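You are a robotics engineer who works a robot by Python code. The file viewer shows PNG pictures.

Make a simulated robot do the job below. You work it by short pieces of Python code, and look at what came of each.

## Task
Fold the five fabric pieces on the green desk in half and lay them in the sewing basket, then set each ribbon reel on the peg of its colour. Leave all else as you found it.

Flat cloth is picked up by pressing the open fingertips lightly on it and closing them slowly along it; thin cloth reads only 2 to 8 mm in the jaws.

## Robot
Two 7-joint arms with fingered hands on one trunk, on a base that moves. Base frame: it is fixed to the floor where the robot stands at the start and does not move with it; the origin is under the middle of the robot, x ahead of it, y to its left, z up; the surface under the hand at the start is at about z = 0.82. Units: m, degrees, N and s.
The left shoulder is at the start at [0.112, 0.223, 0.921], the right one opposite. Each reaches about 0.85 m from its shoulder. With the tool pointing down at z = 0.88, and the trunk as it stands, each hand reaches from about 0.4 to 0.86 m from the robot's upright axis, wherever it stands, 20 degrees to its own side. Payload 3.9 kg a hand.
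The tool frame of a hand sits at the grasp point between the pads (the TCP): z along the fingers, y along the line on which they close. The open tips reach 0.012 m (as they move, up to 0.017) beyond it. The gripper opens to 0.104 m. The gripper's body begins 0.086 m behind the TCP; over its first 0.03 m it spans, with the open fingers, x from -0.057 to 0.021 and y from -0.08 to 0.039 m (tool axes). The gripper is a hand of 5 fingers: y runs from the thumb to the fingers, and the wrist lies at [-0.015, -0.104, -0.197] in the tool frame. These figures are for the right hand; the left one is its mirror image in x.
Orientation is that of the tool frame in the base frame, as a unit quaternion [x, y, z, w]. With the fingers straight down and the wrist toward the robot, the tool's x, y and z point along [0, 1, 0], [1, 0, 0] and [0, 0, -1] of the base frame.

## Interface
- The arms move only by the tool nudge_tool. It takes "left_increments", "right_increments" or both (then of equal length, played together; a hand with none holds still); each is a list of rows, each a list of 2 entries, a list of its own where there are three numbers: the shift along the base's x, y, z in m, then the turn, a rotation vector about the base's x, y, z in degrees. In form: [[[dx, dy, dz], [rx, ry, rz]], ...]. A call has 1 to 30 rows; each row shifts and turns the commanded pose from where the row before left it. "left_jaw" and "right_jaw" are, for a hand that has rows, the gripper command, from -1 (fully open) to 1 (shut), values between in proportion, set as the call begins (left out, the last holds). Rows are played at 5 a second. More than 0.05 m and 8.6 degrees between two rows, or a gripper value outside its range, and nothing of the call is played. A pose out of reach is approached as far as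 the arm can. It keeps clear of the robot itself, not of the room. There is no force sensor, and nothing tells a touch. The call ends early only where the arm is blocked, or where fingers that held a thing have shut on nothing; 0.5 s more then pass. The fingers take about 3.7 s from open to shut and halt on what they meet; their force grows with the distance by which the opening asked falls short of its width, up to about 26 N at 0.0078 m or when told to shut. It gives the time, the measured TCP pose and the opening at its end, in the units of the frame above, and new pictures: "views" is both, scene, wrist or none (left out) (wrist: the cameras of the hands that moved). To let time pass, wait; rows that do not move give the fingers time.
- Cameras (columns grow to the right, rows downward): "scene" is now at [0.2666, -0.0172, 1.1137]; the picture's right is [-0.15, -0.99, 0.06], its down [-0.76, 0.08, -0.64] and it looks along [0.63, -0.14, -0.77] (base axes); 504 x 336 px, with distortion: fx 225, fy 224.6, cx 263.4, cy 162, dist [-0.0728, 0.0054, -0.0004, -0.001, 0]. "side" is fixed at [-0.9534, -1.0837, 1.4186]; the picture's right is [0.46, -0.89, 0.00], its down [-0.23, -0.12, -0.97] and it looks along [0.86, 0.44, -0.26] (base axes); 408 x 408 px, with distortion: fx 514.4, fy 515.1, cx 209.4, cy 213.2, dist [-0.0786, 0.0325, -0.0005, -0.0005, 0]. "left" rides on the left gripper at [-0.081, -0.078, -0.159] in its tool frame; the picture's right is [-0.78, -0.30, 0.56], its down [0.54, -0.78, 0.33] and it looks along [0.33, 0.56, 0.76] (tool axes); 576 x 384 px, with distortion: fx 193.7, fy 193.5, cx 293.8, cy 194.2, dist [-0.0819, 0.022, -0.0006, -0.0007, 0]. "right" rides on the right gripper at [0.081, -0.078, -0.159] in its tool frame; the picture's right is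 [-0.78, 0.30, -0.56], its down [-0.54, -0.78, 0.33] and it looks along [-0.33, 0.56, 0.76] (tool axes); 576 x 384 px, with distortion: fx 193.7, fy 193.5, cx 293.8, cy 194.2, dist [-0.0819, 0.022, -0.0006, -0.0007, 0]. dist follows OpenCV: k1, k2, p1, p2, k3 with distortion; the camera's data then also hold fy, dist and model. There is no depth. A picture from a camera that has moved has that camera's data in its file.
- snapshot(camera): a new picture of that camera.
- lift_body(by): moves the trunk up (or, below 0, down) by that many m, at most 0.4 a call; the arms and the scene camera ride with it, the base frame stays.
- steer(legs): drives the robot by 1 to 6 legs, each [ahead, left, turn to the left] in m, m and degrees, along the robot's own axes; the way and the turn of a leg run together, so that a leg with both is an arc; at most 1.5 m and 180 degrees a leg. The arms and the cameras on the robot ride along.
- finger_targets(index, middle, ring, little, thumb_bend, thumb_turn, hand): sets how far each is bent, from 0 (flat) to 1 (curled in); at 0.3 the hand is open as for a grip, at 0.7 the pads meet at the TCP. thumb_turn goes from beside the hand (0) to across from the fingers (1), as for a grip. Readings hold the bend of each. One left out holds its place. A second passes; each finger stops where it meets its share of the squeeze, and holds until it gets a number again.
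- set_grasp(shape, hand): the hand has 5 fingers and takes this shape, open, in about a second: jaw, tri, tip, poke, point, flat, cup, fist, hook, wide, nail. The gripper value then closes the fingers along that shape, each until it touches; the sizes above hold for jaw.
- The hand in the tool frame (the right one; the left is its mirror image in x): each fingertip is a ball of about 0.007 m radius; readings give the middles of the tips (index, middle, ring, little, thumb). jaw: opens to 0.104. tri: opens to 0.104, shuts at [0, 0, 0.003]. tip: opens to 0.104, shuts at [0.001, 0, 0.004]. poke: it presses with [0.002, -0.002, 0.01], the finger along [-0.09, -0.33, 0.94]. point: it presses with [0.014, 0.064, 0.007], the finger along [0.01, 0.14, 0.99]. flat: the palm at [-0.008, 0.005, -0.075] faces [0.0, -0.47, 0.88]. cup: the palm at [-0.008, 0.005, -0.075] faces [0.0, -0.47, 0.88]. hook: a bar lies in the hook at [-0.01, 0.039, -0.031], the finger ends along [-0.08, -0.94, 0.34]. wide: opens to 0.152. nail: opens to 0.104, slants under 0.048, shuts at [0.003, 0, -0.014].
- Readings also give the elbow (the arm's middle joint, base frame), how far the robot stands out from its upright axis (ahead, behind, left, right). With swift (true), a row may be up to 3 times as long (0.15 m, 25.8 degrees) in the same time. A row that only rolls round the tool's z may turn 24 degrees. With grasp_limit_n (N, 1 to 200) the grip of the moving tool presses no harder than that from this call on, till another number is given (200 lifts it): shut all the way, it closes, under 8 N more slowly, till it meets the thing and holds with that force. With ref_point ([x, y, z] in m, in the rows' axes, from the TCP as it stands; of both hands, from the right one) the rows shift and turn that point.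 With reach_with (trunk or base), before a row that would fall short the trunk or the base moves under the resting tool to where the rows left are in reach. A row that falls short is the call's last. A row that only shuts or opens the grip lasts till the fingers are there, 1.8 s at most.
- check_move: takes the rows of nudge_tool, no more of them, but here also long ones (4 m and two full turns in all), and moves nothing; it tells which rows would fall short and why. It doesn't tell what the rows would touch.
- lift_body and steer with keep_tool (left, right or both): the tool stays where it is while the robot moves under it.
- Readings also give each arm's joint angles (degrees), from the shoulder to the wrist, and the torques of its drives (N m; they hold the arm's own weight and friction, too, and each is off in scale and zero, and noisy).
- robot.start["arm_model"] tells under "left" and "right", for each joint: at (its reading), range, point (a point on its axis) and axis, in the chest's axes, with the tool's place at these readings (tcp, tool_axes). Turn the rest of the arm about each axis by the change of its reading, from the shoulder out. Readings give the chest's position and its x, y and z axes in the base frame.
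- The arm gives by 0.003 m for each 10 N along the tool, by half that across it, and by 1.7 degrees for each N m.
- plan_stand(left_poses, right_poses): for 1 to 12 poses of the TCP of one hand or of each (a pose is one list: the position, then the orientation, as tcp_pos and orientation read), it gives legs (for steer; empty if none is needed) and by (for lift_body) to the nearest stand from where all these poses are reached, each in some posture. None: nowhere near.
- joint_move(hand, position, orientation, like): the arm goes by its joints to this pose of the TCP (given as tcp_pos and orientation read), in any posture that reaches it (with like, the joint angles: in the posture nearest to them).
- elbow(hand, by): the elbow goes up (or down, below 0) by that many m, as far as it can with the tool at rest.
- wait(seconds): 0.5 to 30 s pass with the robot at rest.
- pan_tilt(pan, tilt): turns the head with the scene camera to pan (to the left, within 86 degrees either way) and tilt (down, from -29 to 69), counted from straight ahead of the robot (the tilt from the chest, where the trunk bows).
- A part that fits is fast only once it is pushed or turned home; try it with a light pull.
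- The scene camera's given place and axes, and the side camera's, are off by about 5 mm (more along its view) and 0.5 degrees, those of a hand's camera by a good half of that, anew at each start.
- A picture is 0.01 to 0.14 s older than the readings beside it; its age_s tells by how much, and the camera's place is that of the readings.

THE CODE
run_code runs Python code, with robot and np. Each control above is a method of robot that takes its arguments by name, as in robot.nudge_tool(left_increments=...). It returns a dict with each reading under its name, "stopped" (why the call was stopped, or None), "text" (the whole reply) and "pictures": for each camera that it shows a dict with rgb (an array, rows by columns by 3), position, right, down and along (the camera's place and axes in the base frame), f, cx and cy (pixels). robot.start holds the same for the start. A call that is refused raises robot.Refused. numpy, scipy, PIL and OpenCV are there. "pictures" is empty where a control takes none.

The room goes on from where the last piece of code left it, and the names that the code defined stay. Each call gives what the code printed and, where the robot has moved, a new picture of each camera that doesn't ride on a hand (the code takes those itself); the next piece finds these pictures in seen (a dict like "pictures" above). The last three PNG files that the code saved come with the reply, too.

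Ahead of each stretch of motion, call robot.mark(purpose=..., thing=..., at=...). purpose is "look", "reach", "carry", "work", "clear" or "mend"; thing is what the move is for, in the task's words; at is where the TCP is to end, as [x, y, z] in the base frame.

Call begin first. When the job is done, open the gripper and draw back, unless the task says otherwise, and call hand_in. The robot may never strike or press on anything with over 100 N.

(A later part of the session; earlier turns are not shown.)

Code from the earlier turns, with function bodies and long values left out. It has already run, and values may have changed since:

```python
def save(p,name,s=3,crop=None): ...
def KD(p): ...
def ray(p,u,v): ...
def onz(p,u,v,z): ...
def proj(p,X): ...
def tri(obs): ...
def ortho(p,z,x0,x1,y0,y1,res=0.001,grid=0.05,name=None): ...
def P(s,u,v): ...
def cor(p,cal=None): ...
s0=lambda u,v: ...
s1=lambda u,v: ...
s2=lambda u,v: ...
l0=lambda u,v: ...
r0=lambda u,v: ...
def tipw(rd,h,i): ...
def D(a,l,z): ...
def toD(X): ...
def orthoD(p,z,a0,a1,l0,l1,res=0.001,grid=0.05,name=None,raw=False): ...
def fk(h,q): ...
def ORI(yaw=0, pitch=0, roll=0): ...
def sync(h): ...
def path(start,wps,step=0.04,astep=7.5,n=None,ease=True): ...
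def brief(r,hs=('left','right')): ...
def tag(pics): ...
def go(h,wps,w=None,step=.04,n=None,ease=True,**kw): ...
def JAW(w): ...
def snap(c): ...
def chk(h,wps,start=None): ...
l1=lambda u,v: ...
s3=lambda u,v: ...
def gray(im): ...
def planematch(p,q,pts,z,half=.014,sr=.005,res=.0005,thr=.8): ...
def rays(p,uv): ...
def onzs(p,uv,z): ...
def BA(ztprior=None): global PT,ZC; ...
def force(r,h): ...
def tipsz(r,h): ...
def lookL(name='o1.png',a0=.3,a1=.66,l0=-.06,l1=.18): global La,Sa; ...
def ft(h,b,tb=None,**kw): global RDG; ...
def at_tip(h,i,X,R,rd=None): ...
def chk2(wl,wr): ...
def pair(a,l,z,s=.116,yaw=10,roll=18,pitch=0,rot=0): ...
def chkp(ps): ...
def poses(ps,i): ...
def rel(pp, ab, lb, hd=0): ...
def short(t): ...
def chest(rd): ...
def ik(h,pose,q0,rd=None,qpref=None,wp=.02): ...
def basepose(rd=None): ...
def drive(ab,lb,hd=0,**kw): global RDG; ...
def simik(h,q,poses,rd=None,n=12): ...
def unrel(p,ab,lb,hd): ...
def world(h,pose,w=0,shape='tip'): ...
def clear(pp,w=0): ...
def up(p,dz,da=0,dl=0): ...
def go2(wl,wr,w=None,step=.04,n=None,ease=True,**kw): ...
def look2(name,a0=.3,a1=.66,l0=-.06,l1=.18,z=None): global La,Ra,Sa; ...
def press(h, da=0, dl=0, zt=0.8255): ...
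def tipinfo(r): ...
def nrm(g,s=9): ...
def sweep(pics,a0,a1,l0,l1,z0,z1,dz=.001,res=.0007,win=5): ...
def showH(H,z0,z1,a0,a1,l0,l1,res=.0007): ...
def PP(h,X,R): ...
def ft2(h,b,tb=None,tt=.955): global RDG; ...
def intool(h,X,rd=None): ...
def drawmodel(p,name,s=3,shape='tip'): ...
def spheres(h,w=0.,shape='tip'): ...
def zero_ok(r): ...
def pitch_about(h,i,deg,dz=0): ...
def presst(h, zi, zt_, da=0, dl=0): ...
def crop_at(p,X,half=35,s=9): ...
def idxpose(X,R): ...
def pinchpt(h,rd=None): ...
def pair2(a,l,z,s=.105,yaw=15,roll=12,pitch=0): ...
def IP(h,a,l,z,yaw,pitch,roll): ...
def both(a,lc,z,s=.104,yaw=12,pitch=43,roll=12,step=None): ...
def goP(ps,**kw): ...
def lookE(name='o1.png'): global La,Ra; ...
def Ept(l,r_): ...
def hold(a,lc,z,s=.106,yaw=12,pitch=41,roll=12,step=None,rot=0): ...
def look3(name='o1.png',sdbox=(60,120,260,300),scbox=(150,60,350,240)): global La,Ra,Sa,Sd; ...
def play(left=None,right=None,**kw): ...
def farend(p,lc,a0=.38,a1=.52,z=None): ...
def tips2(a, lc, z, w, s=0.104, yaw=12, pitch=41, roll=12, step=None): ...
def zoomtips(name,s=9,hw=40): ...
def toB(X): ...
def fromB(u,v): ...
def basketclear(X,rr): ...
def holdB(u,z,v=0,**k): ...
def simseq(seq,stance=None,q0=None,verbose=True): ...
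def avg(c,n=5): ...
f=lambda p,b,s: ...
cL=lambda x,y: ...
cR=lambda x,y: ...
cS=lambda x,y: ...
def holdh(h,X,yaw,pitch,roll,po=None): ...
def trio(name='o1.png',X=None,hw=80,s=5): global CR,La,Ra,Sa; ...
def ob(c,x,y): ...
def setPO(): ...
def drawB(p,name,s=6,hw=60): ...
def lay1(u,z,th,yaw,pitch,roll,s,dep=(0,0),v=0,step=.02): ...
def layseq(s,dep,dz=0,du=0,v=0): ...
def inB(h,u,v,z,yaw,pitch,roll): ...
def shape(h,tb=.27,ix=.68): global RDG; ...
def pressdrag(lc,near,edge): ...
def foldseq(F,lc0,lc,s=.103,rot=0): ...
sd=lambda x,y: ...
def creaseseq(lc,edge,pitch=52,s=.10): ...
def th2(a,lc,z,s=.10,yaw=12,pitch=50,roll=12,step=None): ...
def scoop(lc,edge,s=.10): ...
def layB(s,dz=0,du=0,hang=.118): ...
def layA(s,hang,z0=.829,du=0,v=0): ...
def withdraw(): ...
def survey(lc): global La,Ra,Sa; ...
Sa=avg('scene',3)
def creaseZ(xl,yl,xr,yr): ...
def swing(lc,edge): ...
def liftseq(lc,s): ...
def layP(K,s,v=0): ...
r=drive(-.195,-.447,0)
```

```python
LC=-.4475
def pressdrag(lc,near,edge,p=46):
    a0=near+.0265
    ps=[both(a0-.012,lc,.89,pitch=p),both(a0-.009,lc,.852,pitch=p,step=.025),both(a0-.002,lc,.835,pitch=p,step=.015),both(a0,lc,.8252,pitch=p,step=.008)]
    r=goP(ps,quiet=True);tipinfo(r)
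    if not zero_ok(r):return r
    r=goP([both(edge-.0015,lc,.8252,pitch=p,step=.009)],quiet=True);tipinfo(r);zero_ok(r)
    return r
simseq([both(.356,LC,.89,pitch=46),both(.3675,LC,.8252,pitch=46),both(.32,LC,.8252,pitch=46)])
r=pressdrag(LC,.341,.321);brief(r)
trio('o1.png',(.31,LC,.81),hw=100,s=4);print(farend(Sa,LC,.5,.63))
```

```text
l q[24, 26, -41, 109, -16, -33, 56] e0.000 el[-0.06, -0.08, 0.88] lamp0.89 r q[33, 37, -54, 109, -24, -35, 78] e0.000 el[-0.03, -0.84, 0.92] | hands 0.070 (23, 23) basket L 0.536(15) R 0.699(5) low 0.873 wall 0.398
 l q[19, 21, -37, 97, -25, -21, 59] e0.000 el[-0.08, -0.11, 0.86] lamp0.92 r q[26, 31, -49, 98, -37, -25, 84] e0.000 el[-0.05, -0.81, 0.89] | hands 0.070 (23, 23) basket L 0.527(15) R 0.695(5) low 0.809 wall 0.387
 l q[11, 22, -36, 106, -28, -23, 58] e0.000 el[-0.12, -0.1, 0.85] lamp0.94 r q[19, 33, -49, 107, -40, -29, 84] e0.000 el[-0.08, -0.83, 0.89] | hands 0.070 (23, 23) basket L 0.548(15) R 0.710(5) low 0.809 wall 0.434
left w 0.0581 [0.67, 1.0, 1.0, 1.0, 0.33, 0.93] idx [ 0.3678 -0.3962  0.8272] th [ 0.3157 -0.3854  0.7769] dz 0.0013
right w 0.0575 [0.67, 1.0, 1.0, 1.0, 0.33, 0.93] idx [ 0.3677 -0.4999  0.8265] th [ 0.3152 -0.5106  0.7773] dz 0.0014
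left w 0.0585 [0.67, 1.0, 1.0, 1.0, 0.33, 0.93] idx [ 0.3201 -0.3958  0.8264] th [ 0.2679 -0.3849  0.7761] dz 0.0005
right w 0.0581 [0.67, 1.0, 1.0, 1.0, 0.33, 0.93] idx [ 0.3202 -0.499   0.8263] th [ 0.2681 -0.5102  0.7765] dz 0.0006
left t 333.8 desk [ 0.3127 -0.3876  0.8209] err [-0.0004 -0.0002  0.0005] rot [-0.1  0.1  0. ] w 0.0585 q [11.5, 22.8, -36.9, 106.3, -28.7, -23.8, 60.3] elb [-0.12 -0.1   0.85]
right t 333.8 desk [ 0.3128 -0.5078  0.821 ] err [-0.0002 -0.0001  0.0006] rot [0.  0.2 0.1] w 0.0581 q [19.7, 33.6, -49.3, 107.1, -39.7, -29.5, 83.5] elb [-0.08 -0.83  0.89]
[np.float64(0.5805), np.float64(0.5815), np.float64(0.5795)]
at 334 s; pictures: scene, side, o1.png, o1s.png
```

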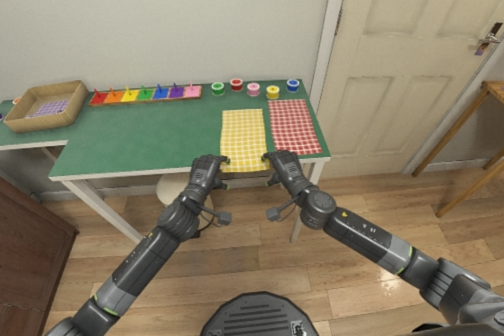

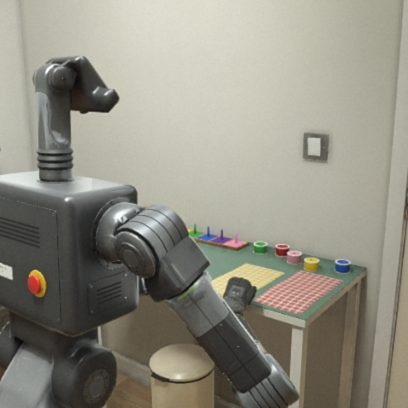

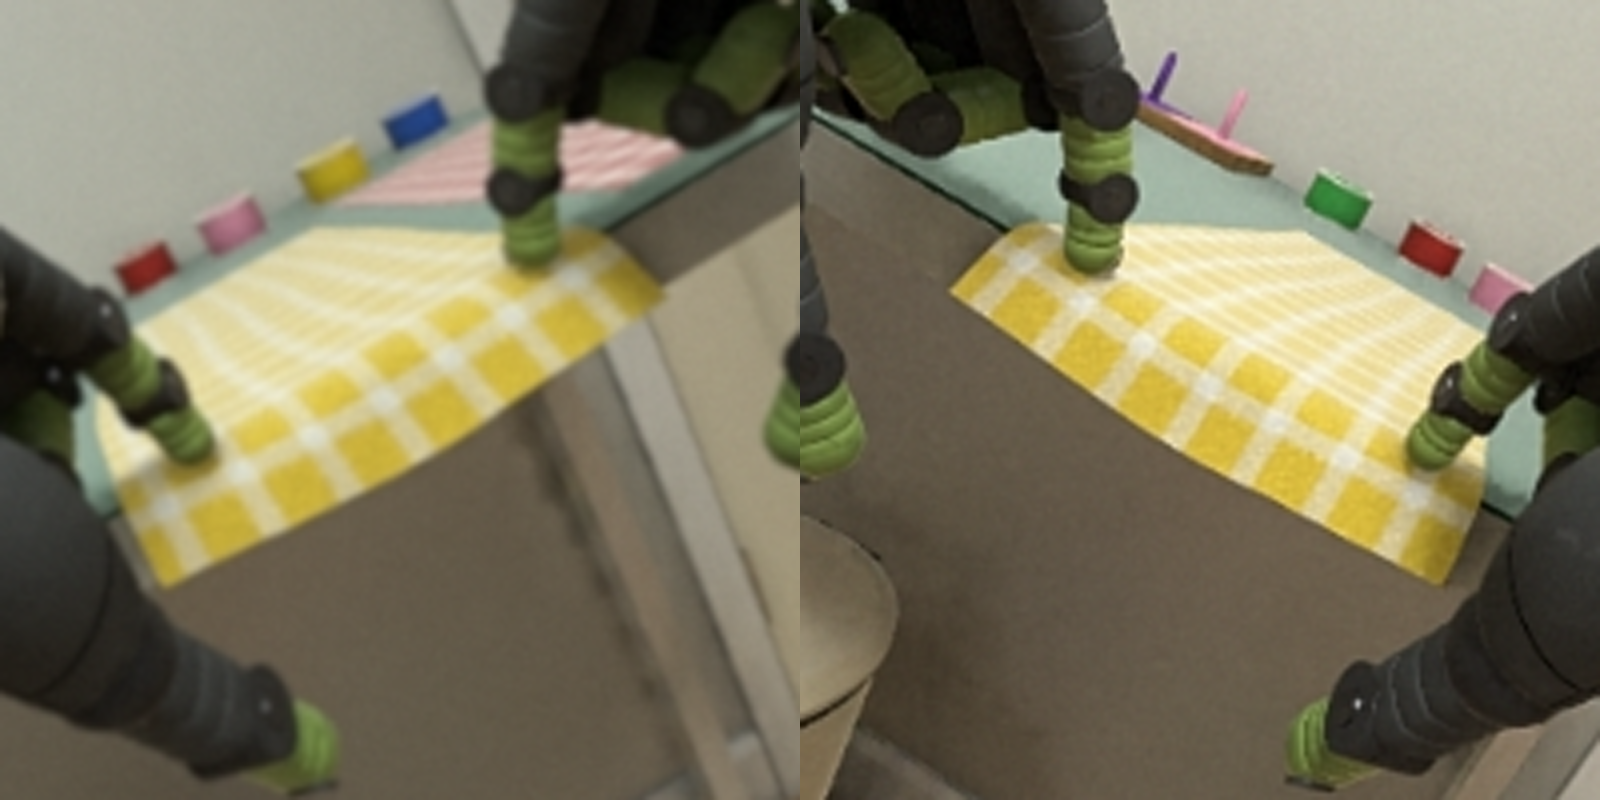

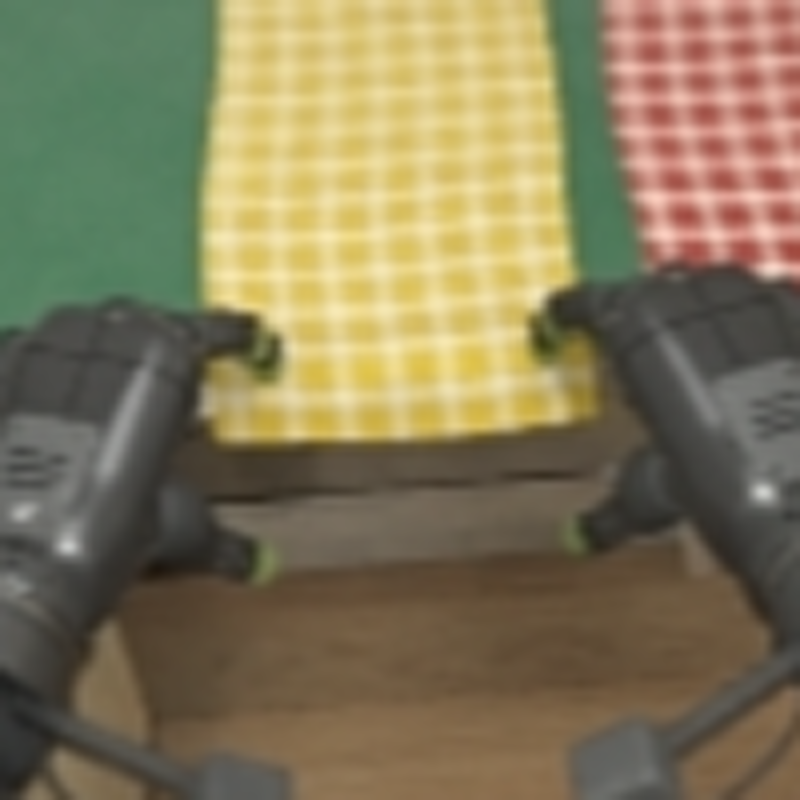

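```python
for nm,o in [('e1',[ob('left',195,572),ob('right',975,312)]),('e2',[ob('left',272,537),ob('right',1045,360)]),('e6',[ob('left',552,375),ob('right',1313,523)]),('e7',[ob('left',618,335),ob('right',1390,560)]),('iL',[ob('left',193,442),ob('right',1093,248)]),('iR',[ob('left',530,245),ob('right',1432,447)])]:
    X,res=tri(o);print(nm,toD(X).round(4),res)
```

```text
e1 [ 0.3101 -0.3827  0.7999] [0.0003, 0.0003]
e2 [ 0.3138 -0.4034  0.7963] [0.0006, 0.0006]
e6 [ 0.3113 -0.4856  0.7966] [0.0004, 0.0004]
e7 [ 0.3126 -0.507   0.7968] [0.0012, 0.0012]
iL [ 0.3235 -0.3979  0.8257] [0.0012, 0.0012]
iR [ 0.3263 -0.5023  0.8246] [0.0003, 0.0003]
at 334 s; pictures: none, as the robot has not moved
```

```python
robot.mark(purpose='mend',thing='yellow fabric piece',at=list(map(float,both(.325,LC,.825,pitch=46)[1][0])))
r=goP([both(.3255,LC,.825,pitch=46)],n=1,ease=False,quiet=True);tipinfo(r)
trio('o1.png',(.31,LC,.81),hw=100,s=4)
```

```text
left w 0.0578 [0.68, 1.0, 1.0, 1.0, 0.33, 0.93] idx [ 0.3254 -0.3949  0.8264] th [ 0.2733 -0.3841  0.7761] dz 0.0007
right w 0.0571 [0.69, 1.0, 1.0, 1.0, 0.33, 0.93] idx [ 0.3254 -0.4989  0.8268] th [ 0.2734 -0.5101  0.777 ] dz 0.0013
at 335 s; pictures: scene, side, o1.png, o1s.png
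```

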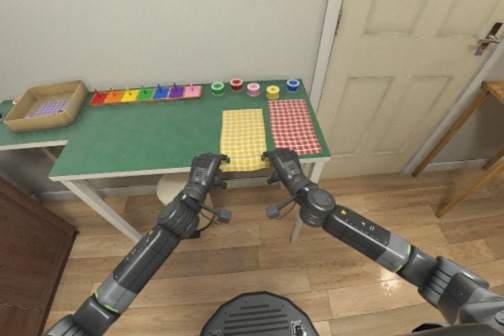

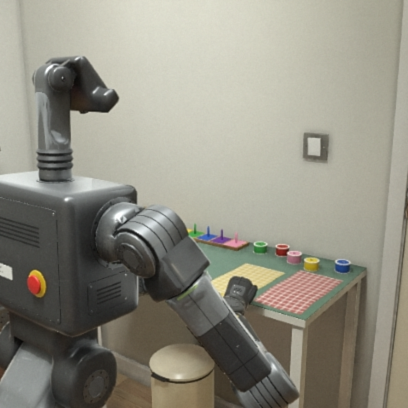

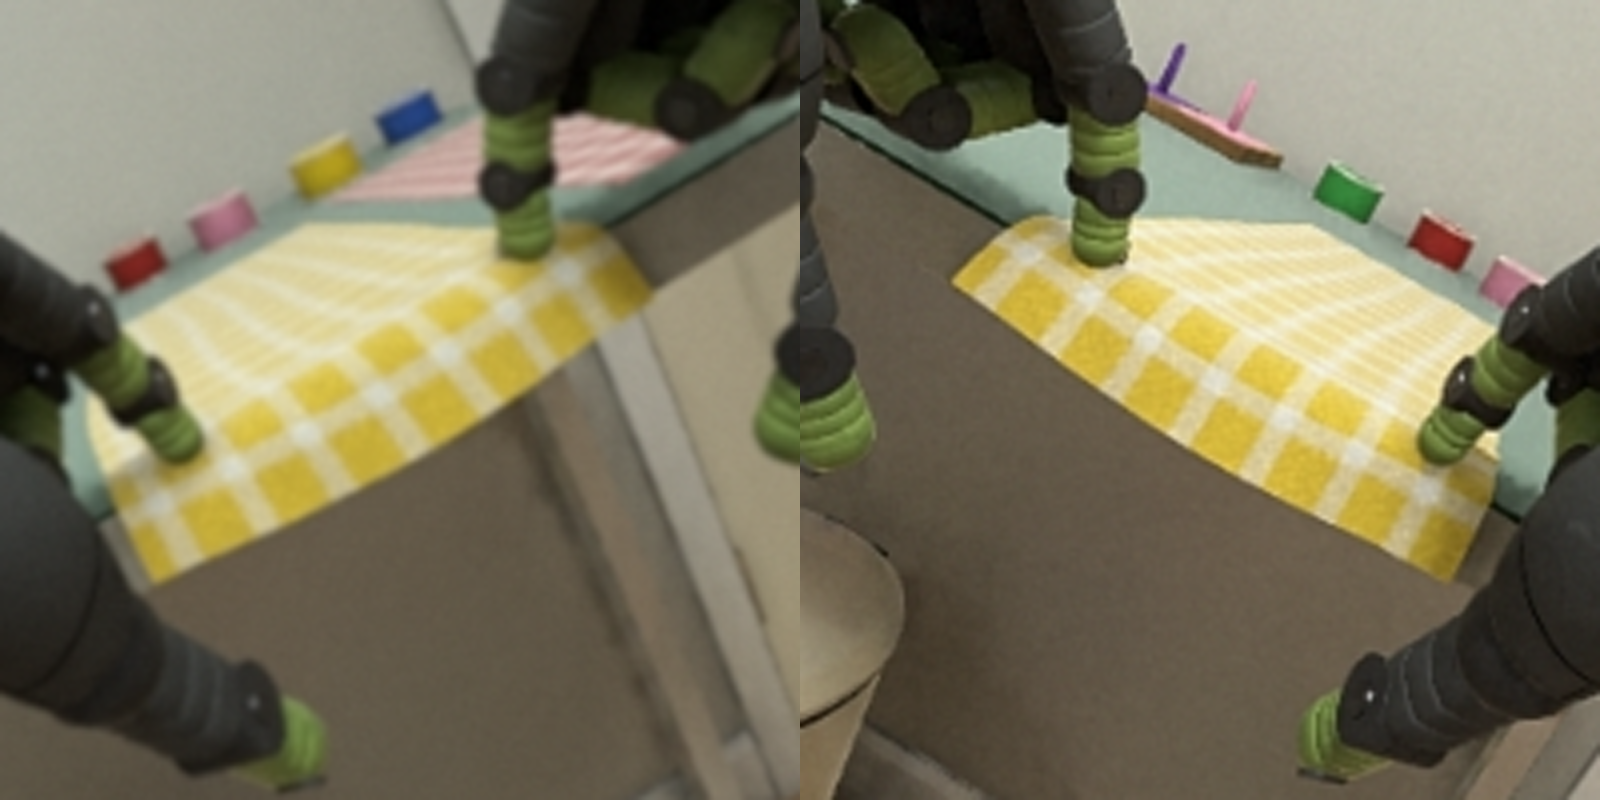

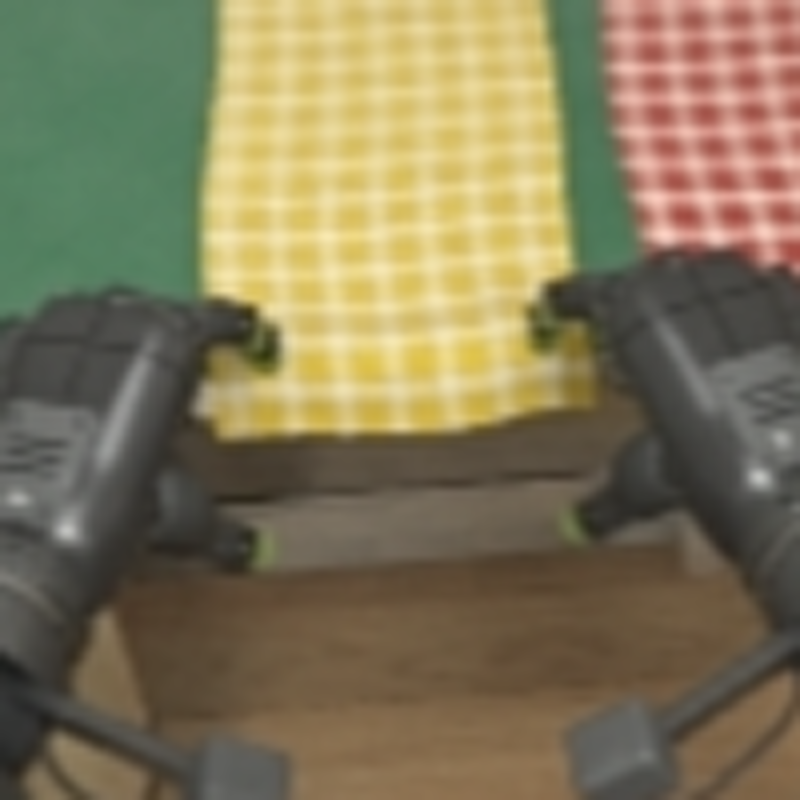

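```python
r=goP([both(.336,LC,.8252,pitch=46,step=.006)],ease=False,quiet=True);tipinfo(r)
trio('o1.png',(.31,LC,.81),hw=100,s=4)
```

```text
left w 0.0598 [0.66, 1.0, 1.0, 1.0, 0.34, 0.93] idx [ 0.3392 -0.3961  0.827 ] th [ 0.2848 -0.3841  0.7752] dz -0.0004
right w 0.0575 [0.68, 1.0, 1.0, 1.0, 0.33, 0.93] idx [ 0.3371 -0.4988  0.827 ] th [ 0.285  -0.51    0.7773] dz 0.0013
at 336 s; pictures: scene, side, o1.png, o1s.png
```

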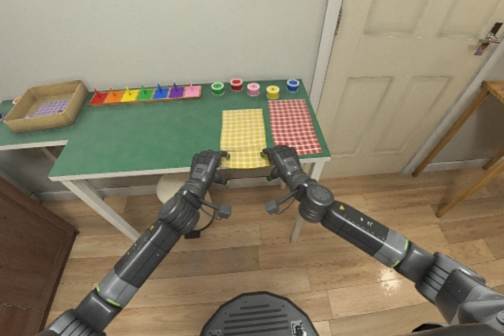

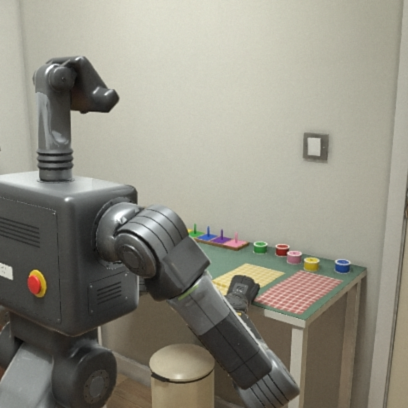

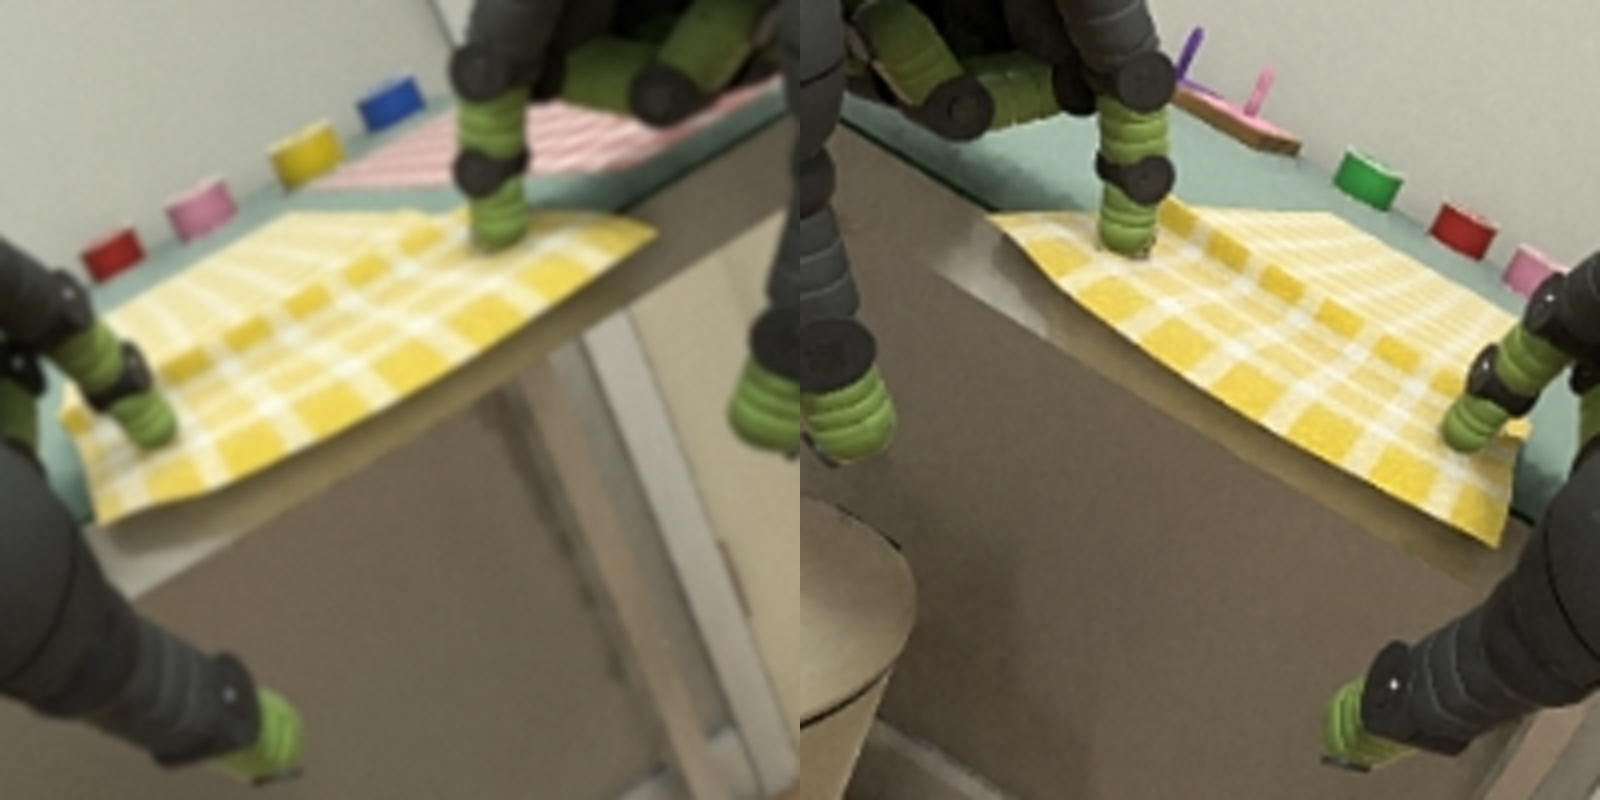

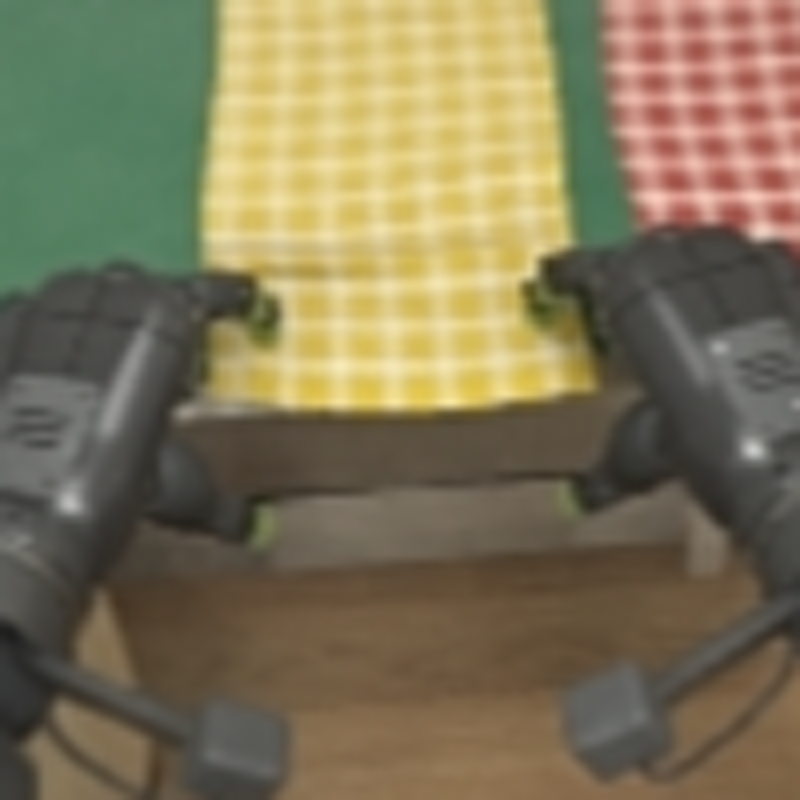

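```python
robot.mark(purpose='reach',thing='yellow fabric piece',at=list(map(float,both(.3228,LC,.8252,pitch=46)[1][0])))
r=goP([both(.3228,LC,.8252,pitch=46,step=.007)],ease=False,quiet=True);tipinfo(r)
trio('o1.png',(.31,LC,.81),hw=100,s=4)
```

```text
left w 0.0598 [0.65, 1.0, 1.0, 1.0, 0.34, 0.93] idx [ 0.3267 -0.3948  0.8262] th [ 0.2724 -0.3834  0.7754] dz -0.0002
right w 0.0592 [0.66, 1.0, 1.0, 1.0, 0.33, 0.93] idx [ 0.3248 -0.4986  0.8275] th [ 0.272  -0.5096  0.7763] dz 0.0003
at 337 s; pictures: scene, side, o1.png, o1s.png
```

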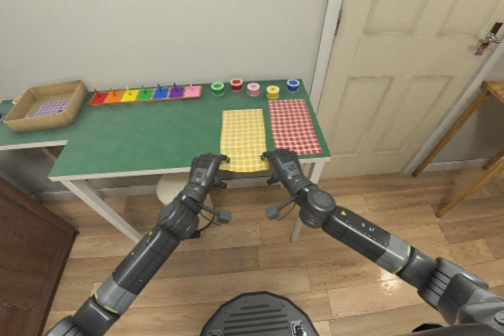

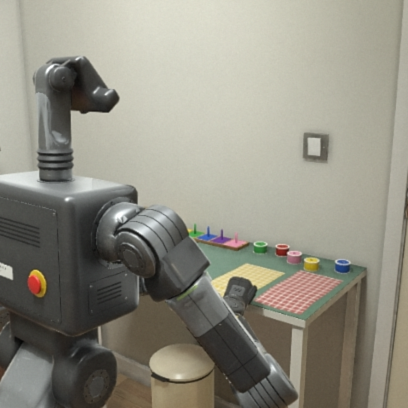

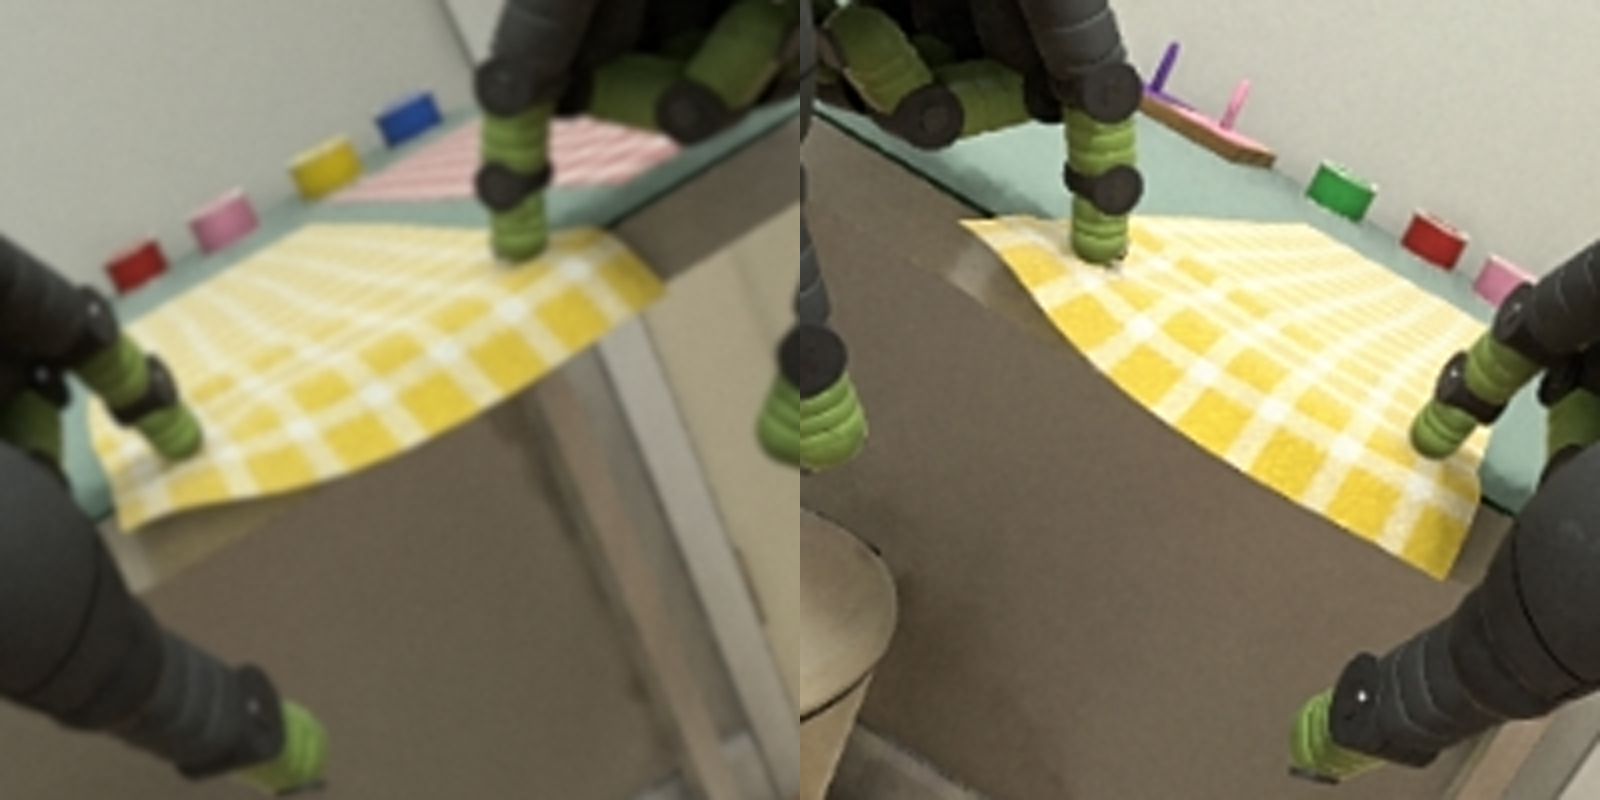

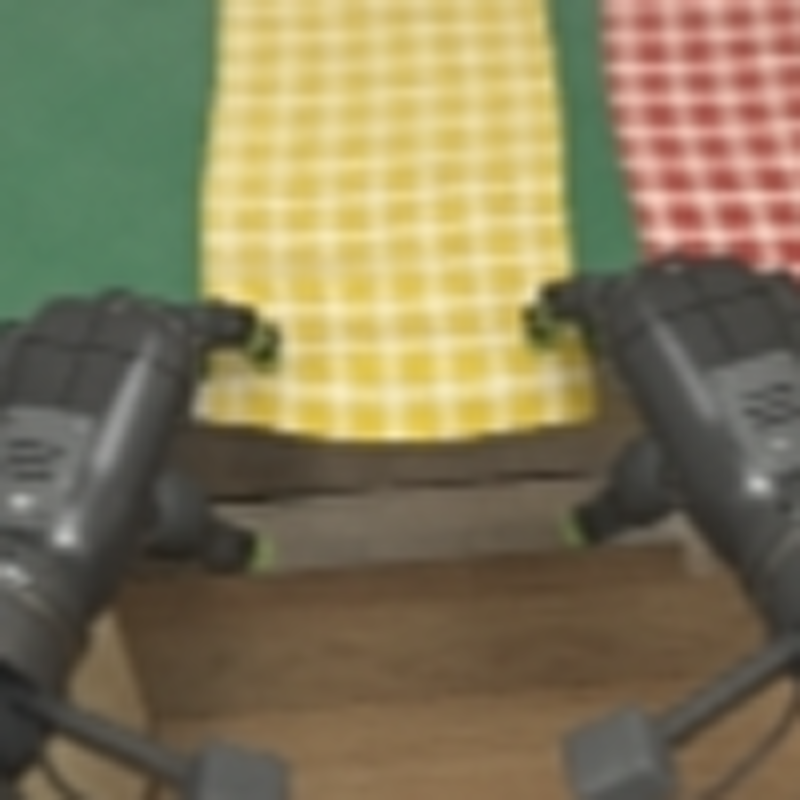

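```python
r=ft2('left',.68,.77);tipinfo(r)
trio('o1.png',(.31,LC,.81),hw=100,s=4)
```

```text
left w 0.0 [0.64, 1.0, 1.0, 1.0, 0.74, 0.99] idx [ 0.3263 -0.3949  0.8268] th [ 0.314  -0.3922  0.8206] dz -0.0006
right w 0.0595 [0.66, 1.0, 1.0, 1.0, 0.33, 0.93] idx [ 0.3248 -0.4986  0.8275] th [ 0.2721 -0.5096  0.7762] dz 0.0003
at 339 s; pictures: scene, side, o1.png, o1s.png
```

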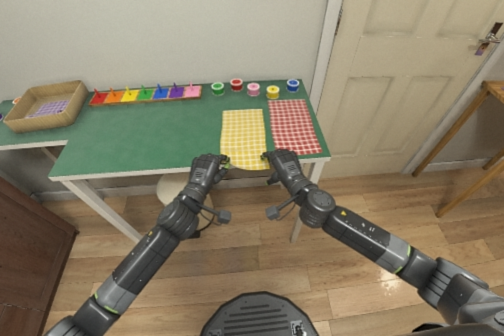

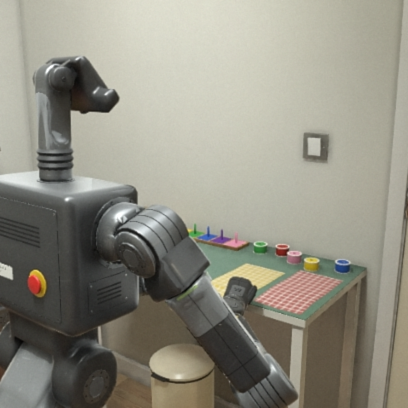

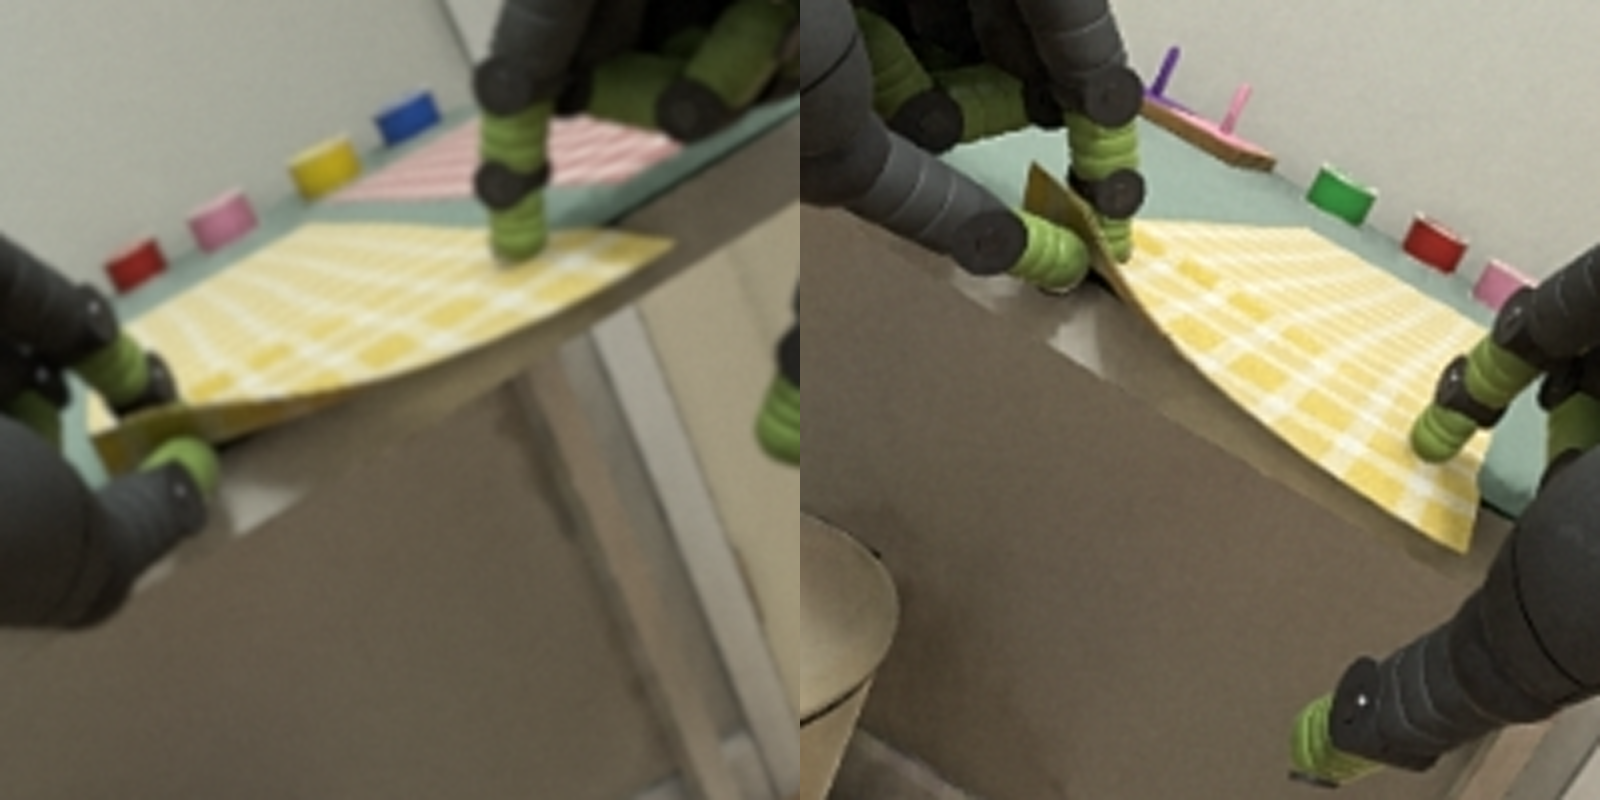

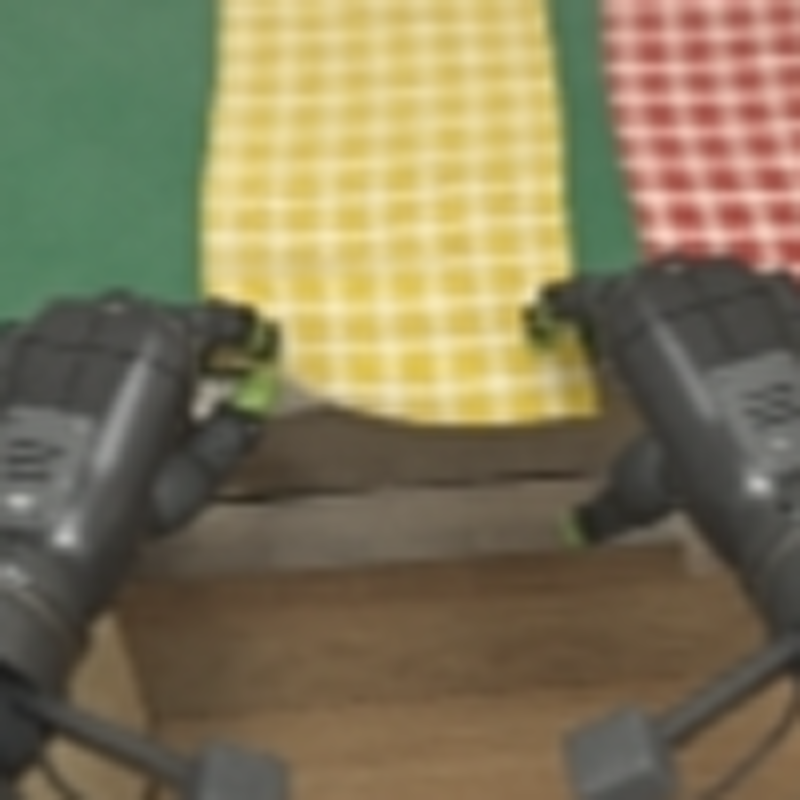

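```python
r=ft2('right',.68,.77);tipinfo(r)
trio('o1.png',(.31,LC,.81),hw=100,s=4);print(farend(Sa,LC,.5,.63))
```

```text
left w 0.0 [0.64, 1.0, 1.0, 1.0, 0.74, 0.99] idx [ 0.3264 -0.3949  0.8268] th [ 0.3141 -0.3922  0.8206] dz -0.0006
right w 0.0 [0.64, 1.0, 1.0, 1.0, 0.74, 0.99] idx [ 0.3276 -0.4975  0.8278] th [ 0.3147 -0.5009  0.8217] dz -0.0001
[np.float64(0.58), np.float64(0.5795), np.float64(0.5795)]
at 342 s; pictures: scene, side, o1.png, o1s.png
```

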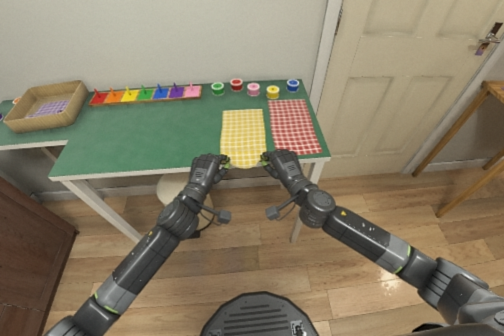

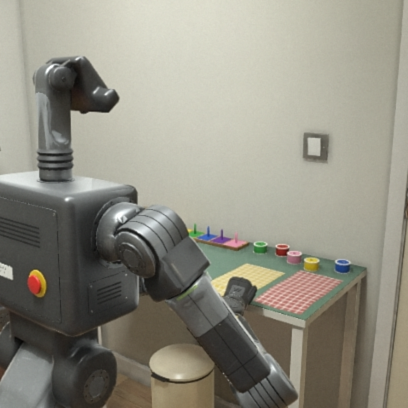

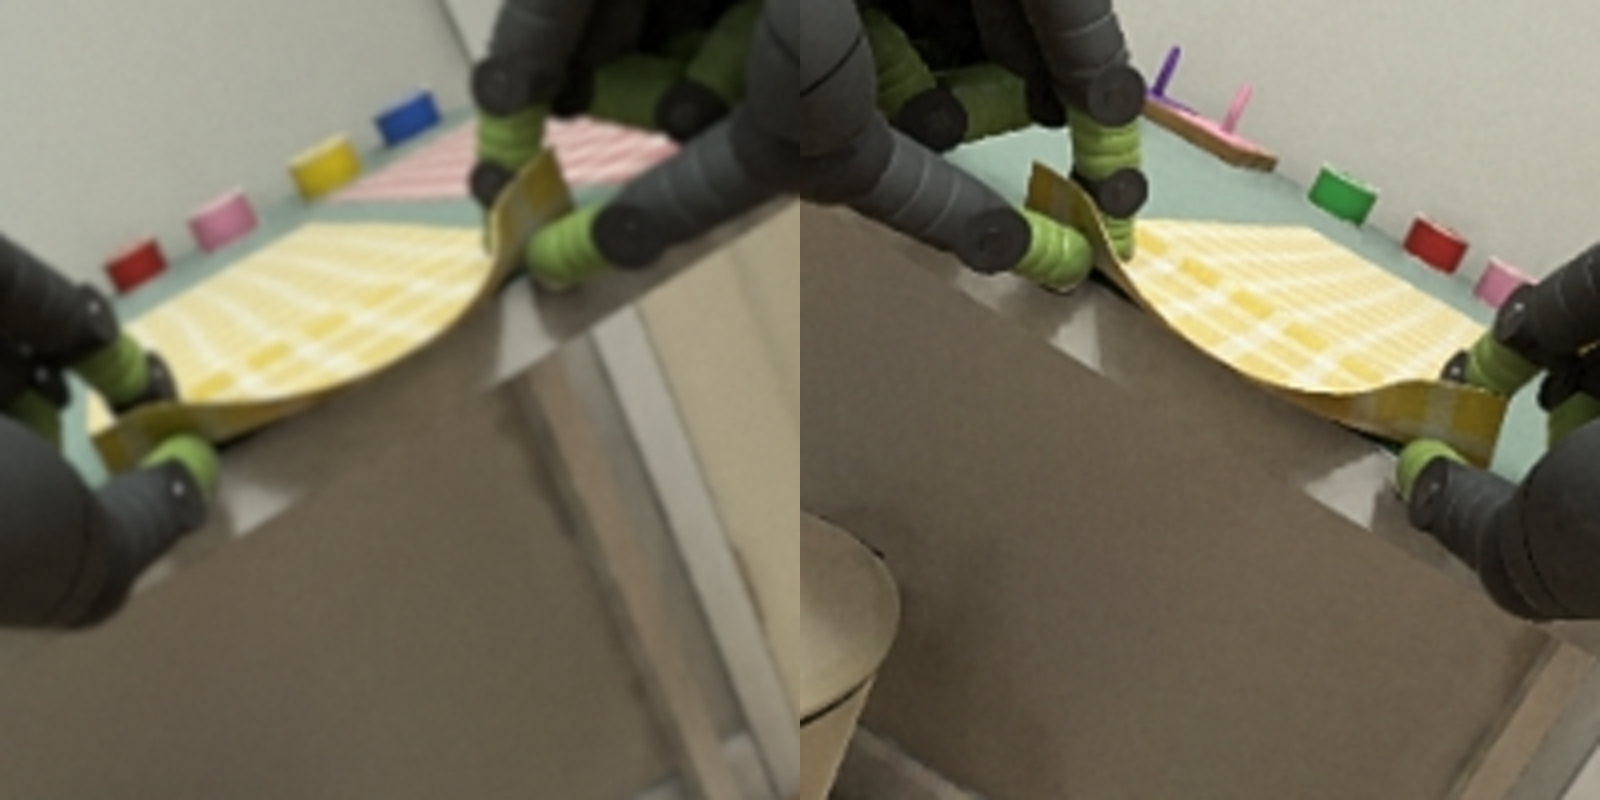

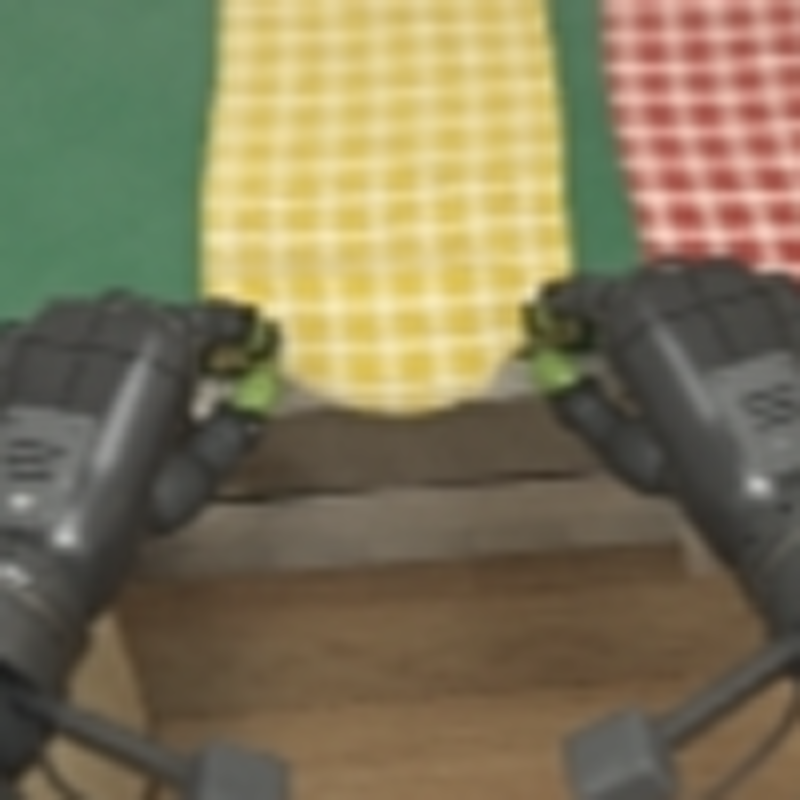

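```python
setPO();LC=-.4464
def pullseq(lc,s,z=.923): return [hold(.30,lc,.848,s=s,pitch=44,step=.02),hold(.252,lc,.887,s=s-.001,pitch=39,step=.025),hold(.212,lc,z,s=s-.001,pitch=34,step=.02,rot=-1)]
robot.mark(purpose='work',thing='yellow fabric piece',at=list(map(float,hold(.406,LC,.837,yaw=17,pitch=-10)[1][0])))
r=goP(pullseq(LC,.1045));zero_ok(r)
Sa=avg('scene',3);print(farend(Sa,LC))
orthoD(Sa,ZC,.28,.48,-.56,-.34,.0003,.02,'o1.png');lookE('o2.png')
```

```text
left t 344.2 desk [ 0.2092 -0.386   0.9195] err [ 0.0003  0.0009 -0.0007] rot [0.1 0.1 0.2] w 0.0 q [17.4, 32.9, -43.1, 139.1, -6.0, -62.9, 51.2] elb [-0.09 -0.05  0.88]
right t 344.2 desk [ 0.2053 -0.5061  0.9199] err [-0.0002 -0.0001 -0.    ] rot [-0.   0.1  0.1] w 0.0 q [27.3, 42.8, -55.0, 140.7, -10.2, -65.2, 67.0] elb [-0.06 -0.87  0.93]
[np.float64(0.431), np.float64(0.429), np.float64(0.4245)]
at 345 s; pictures: scene, side, o1.png, o2.png
```

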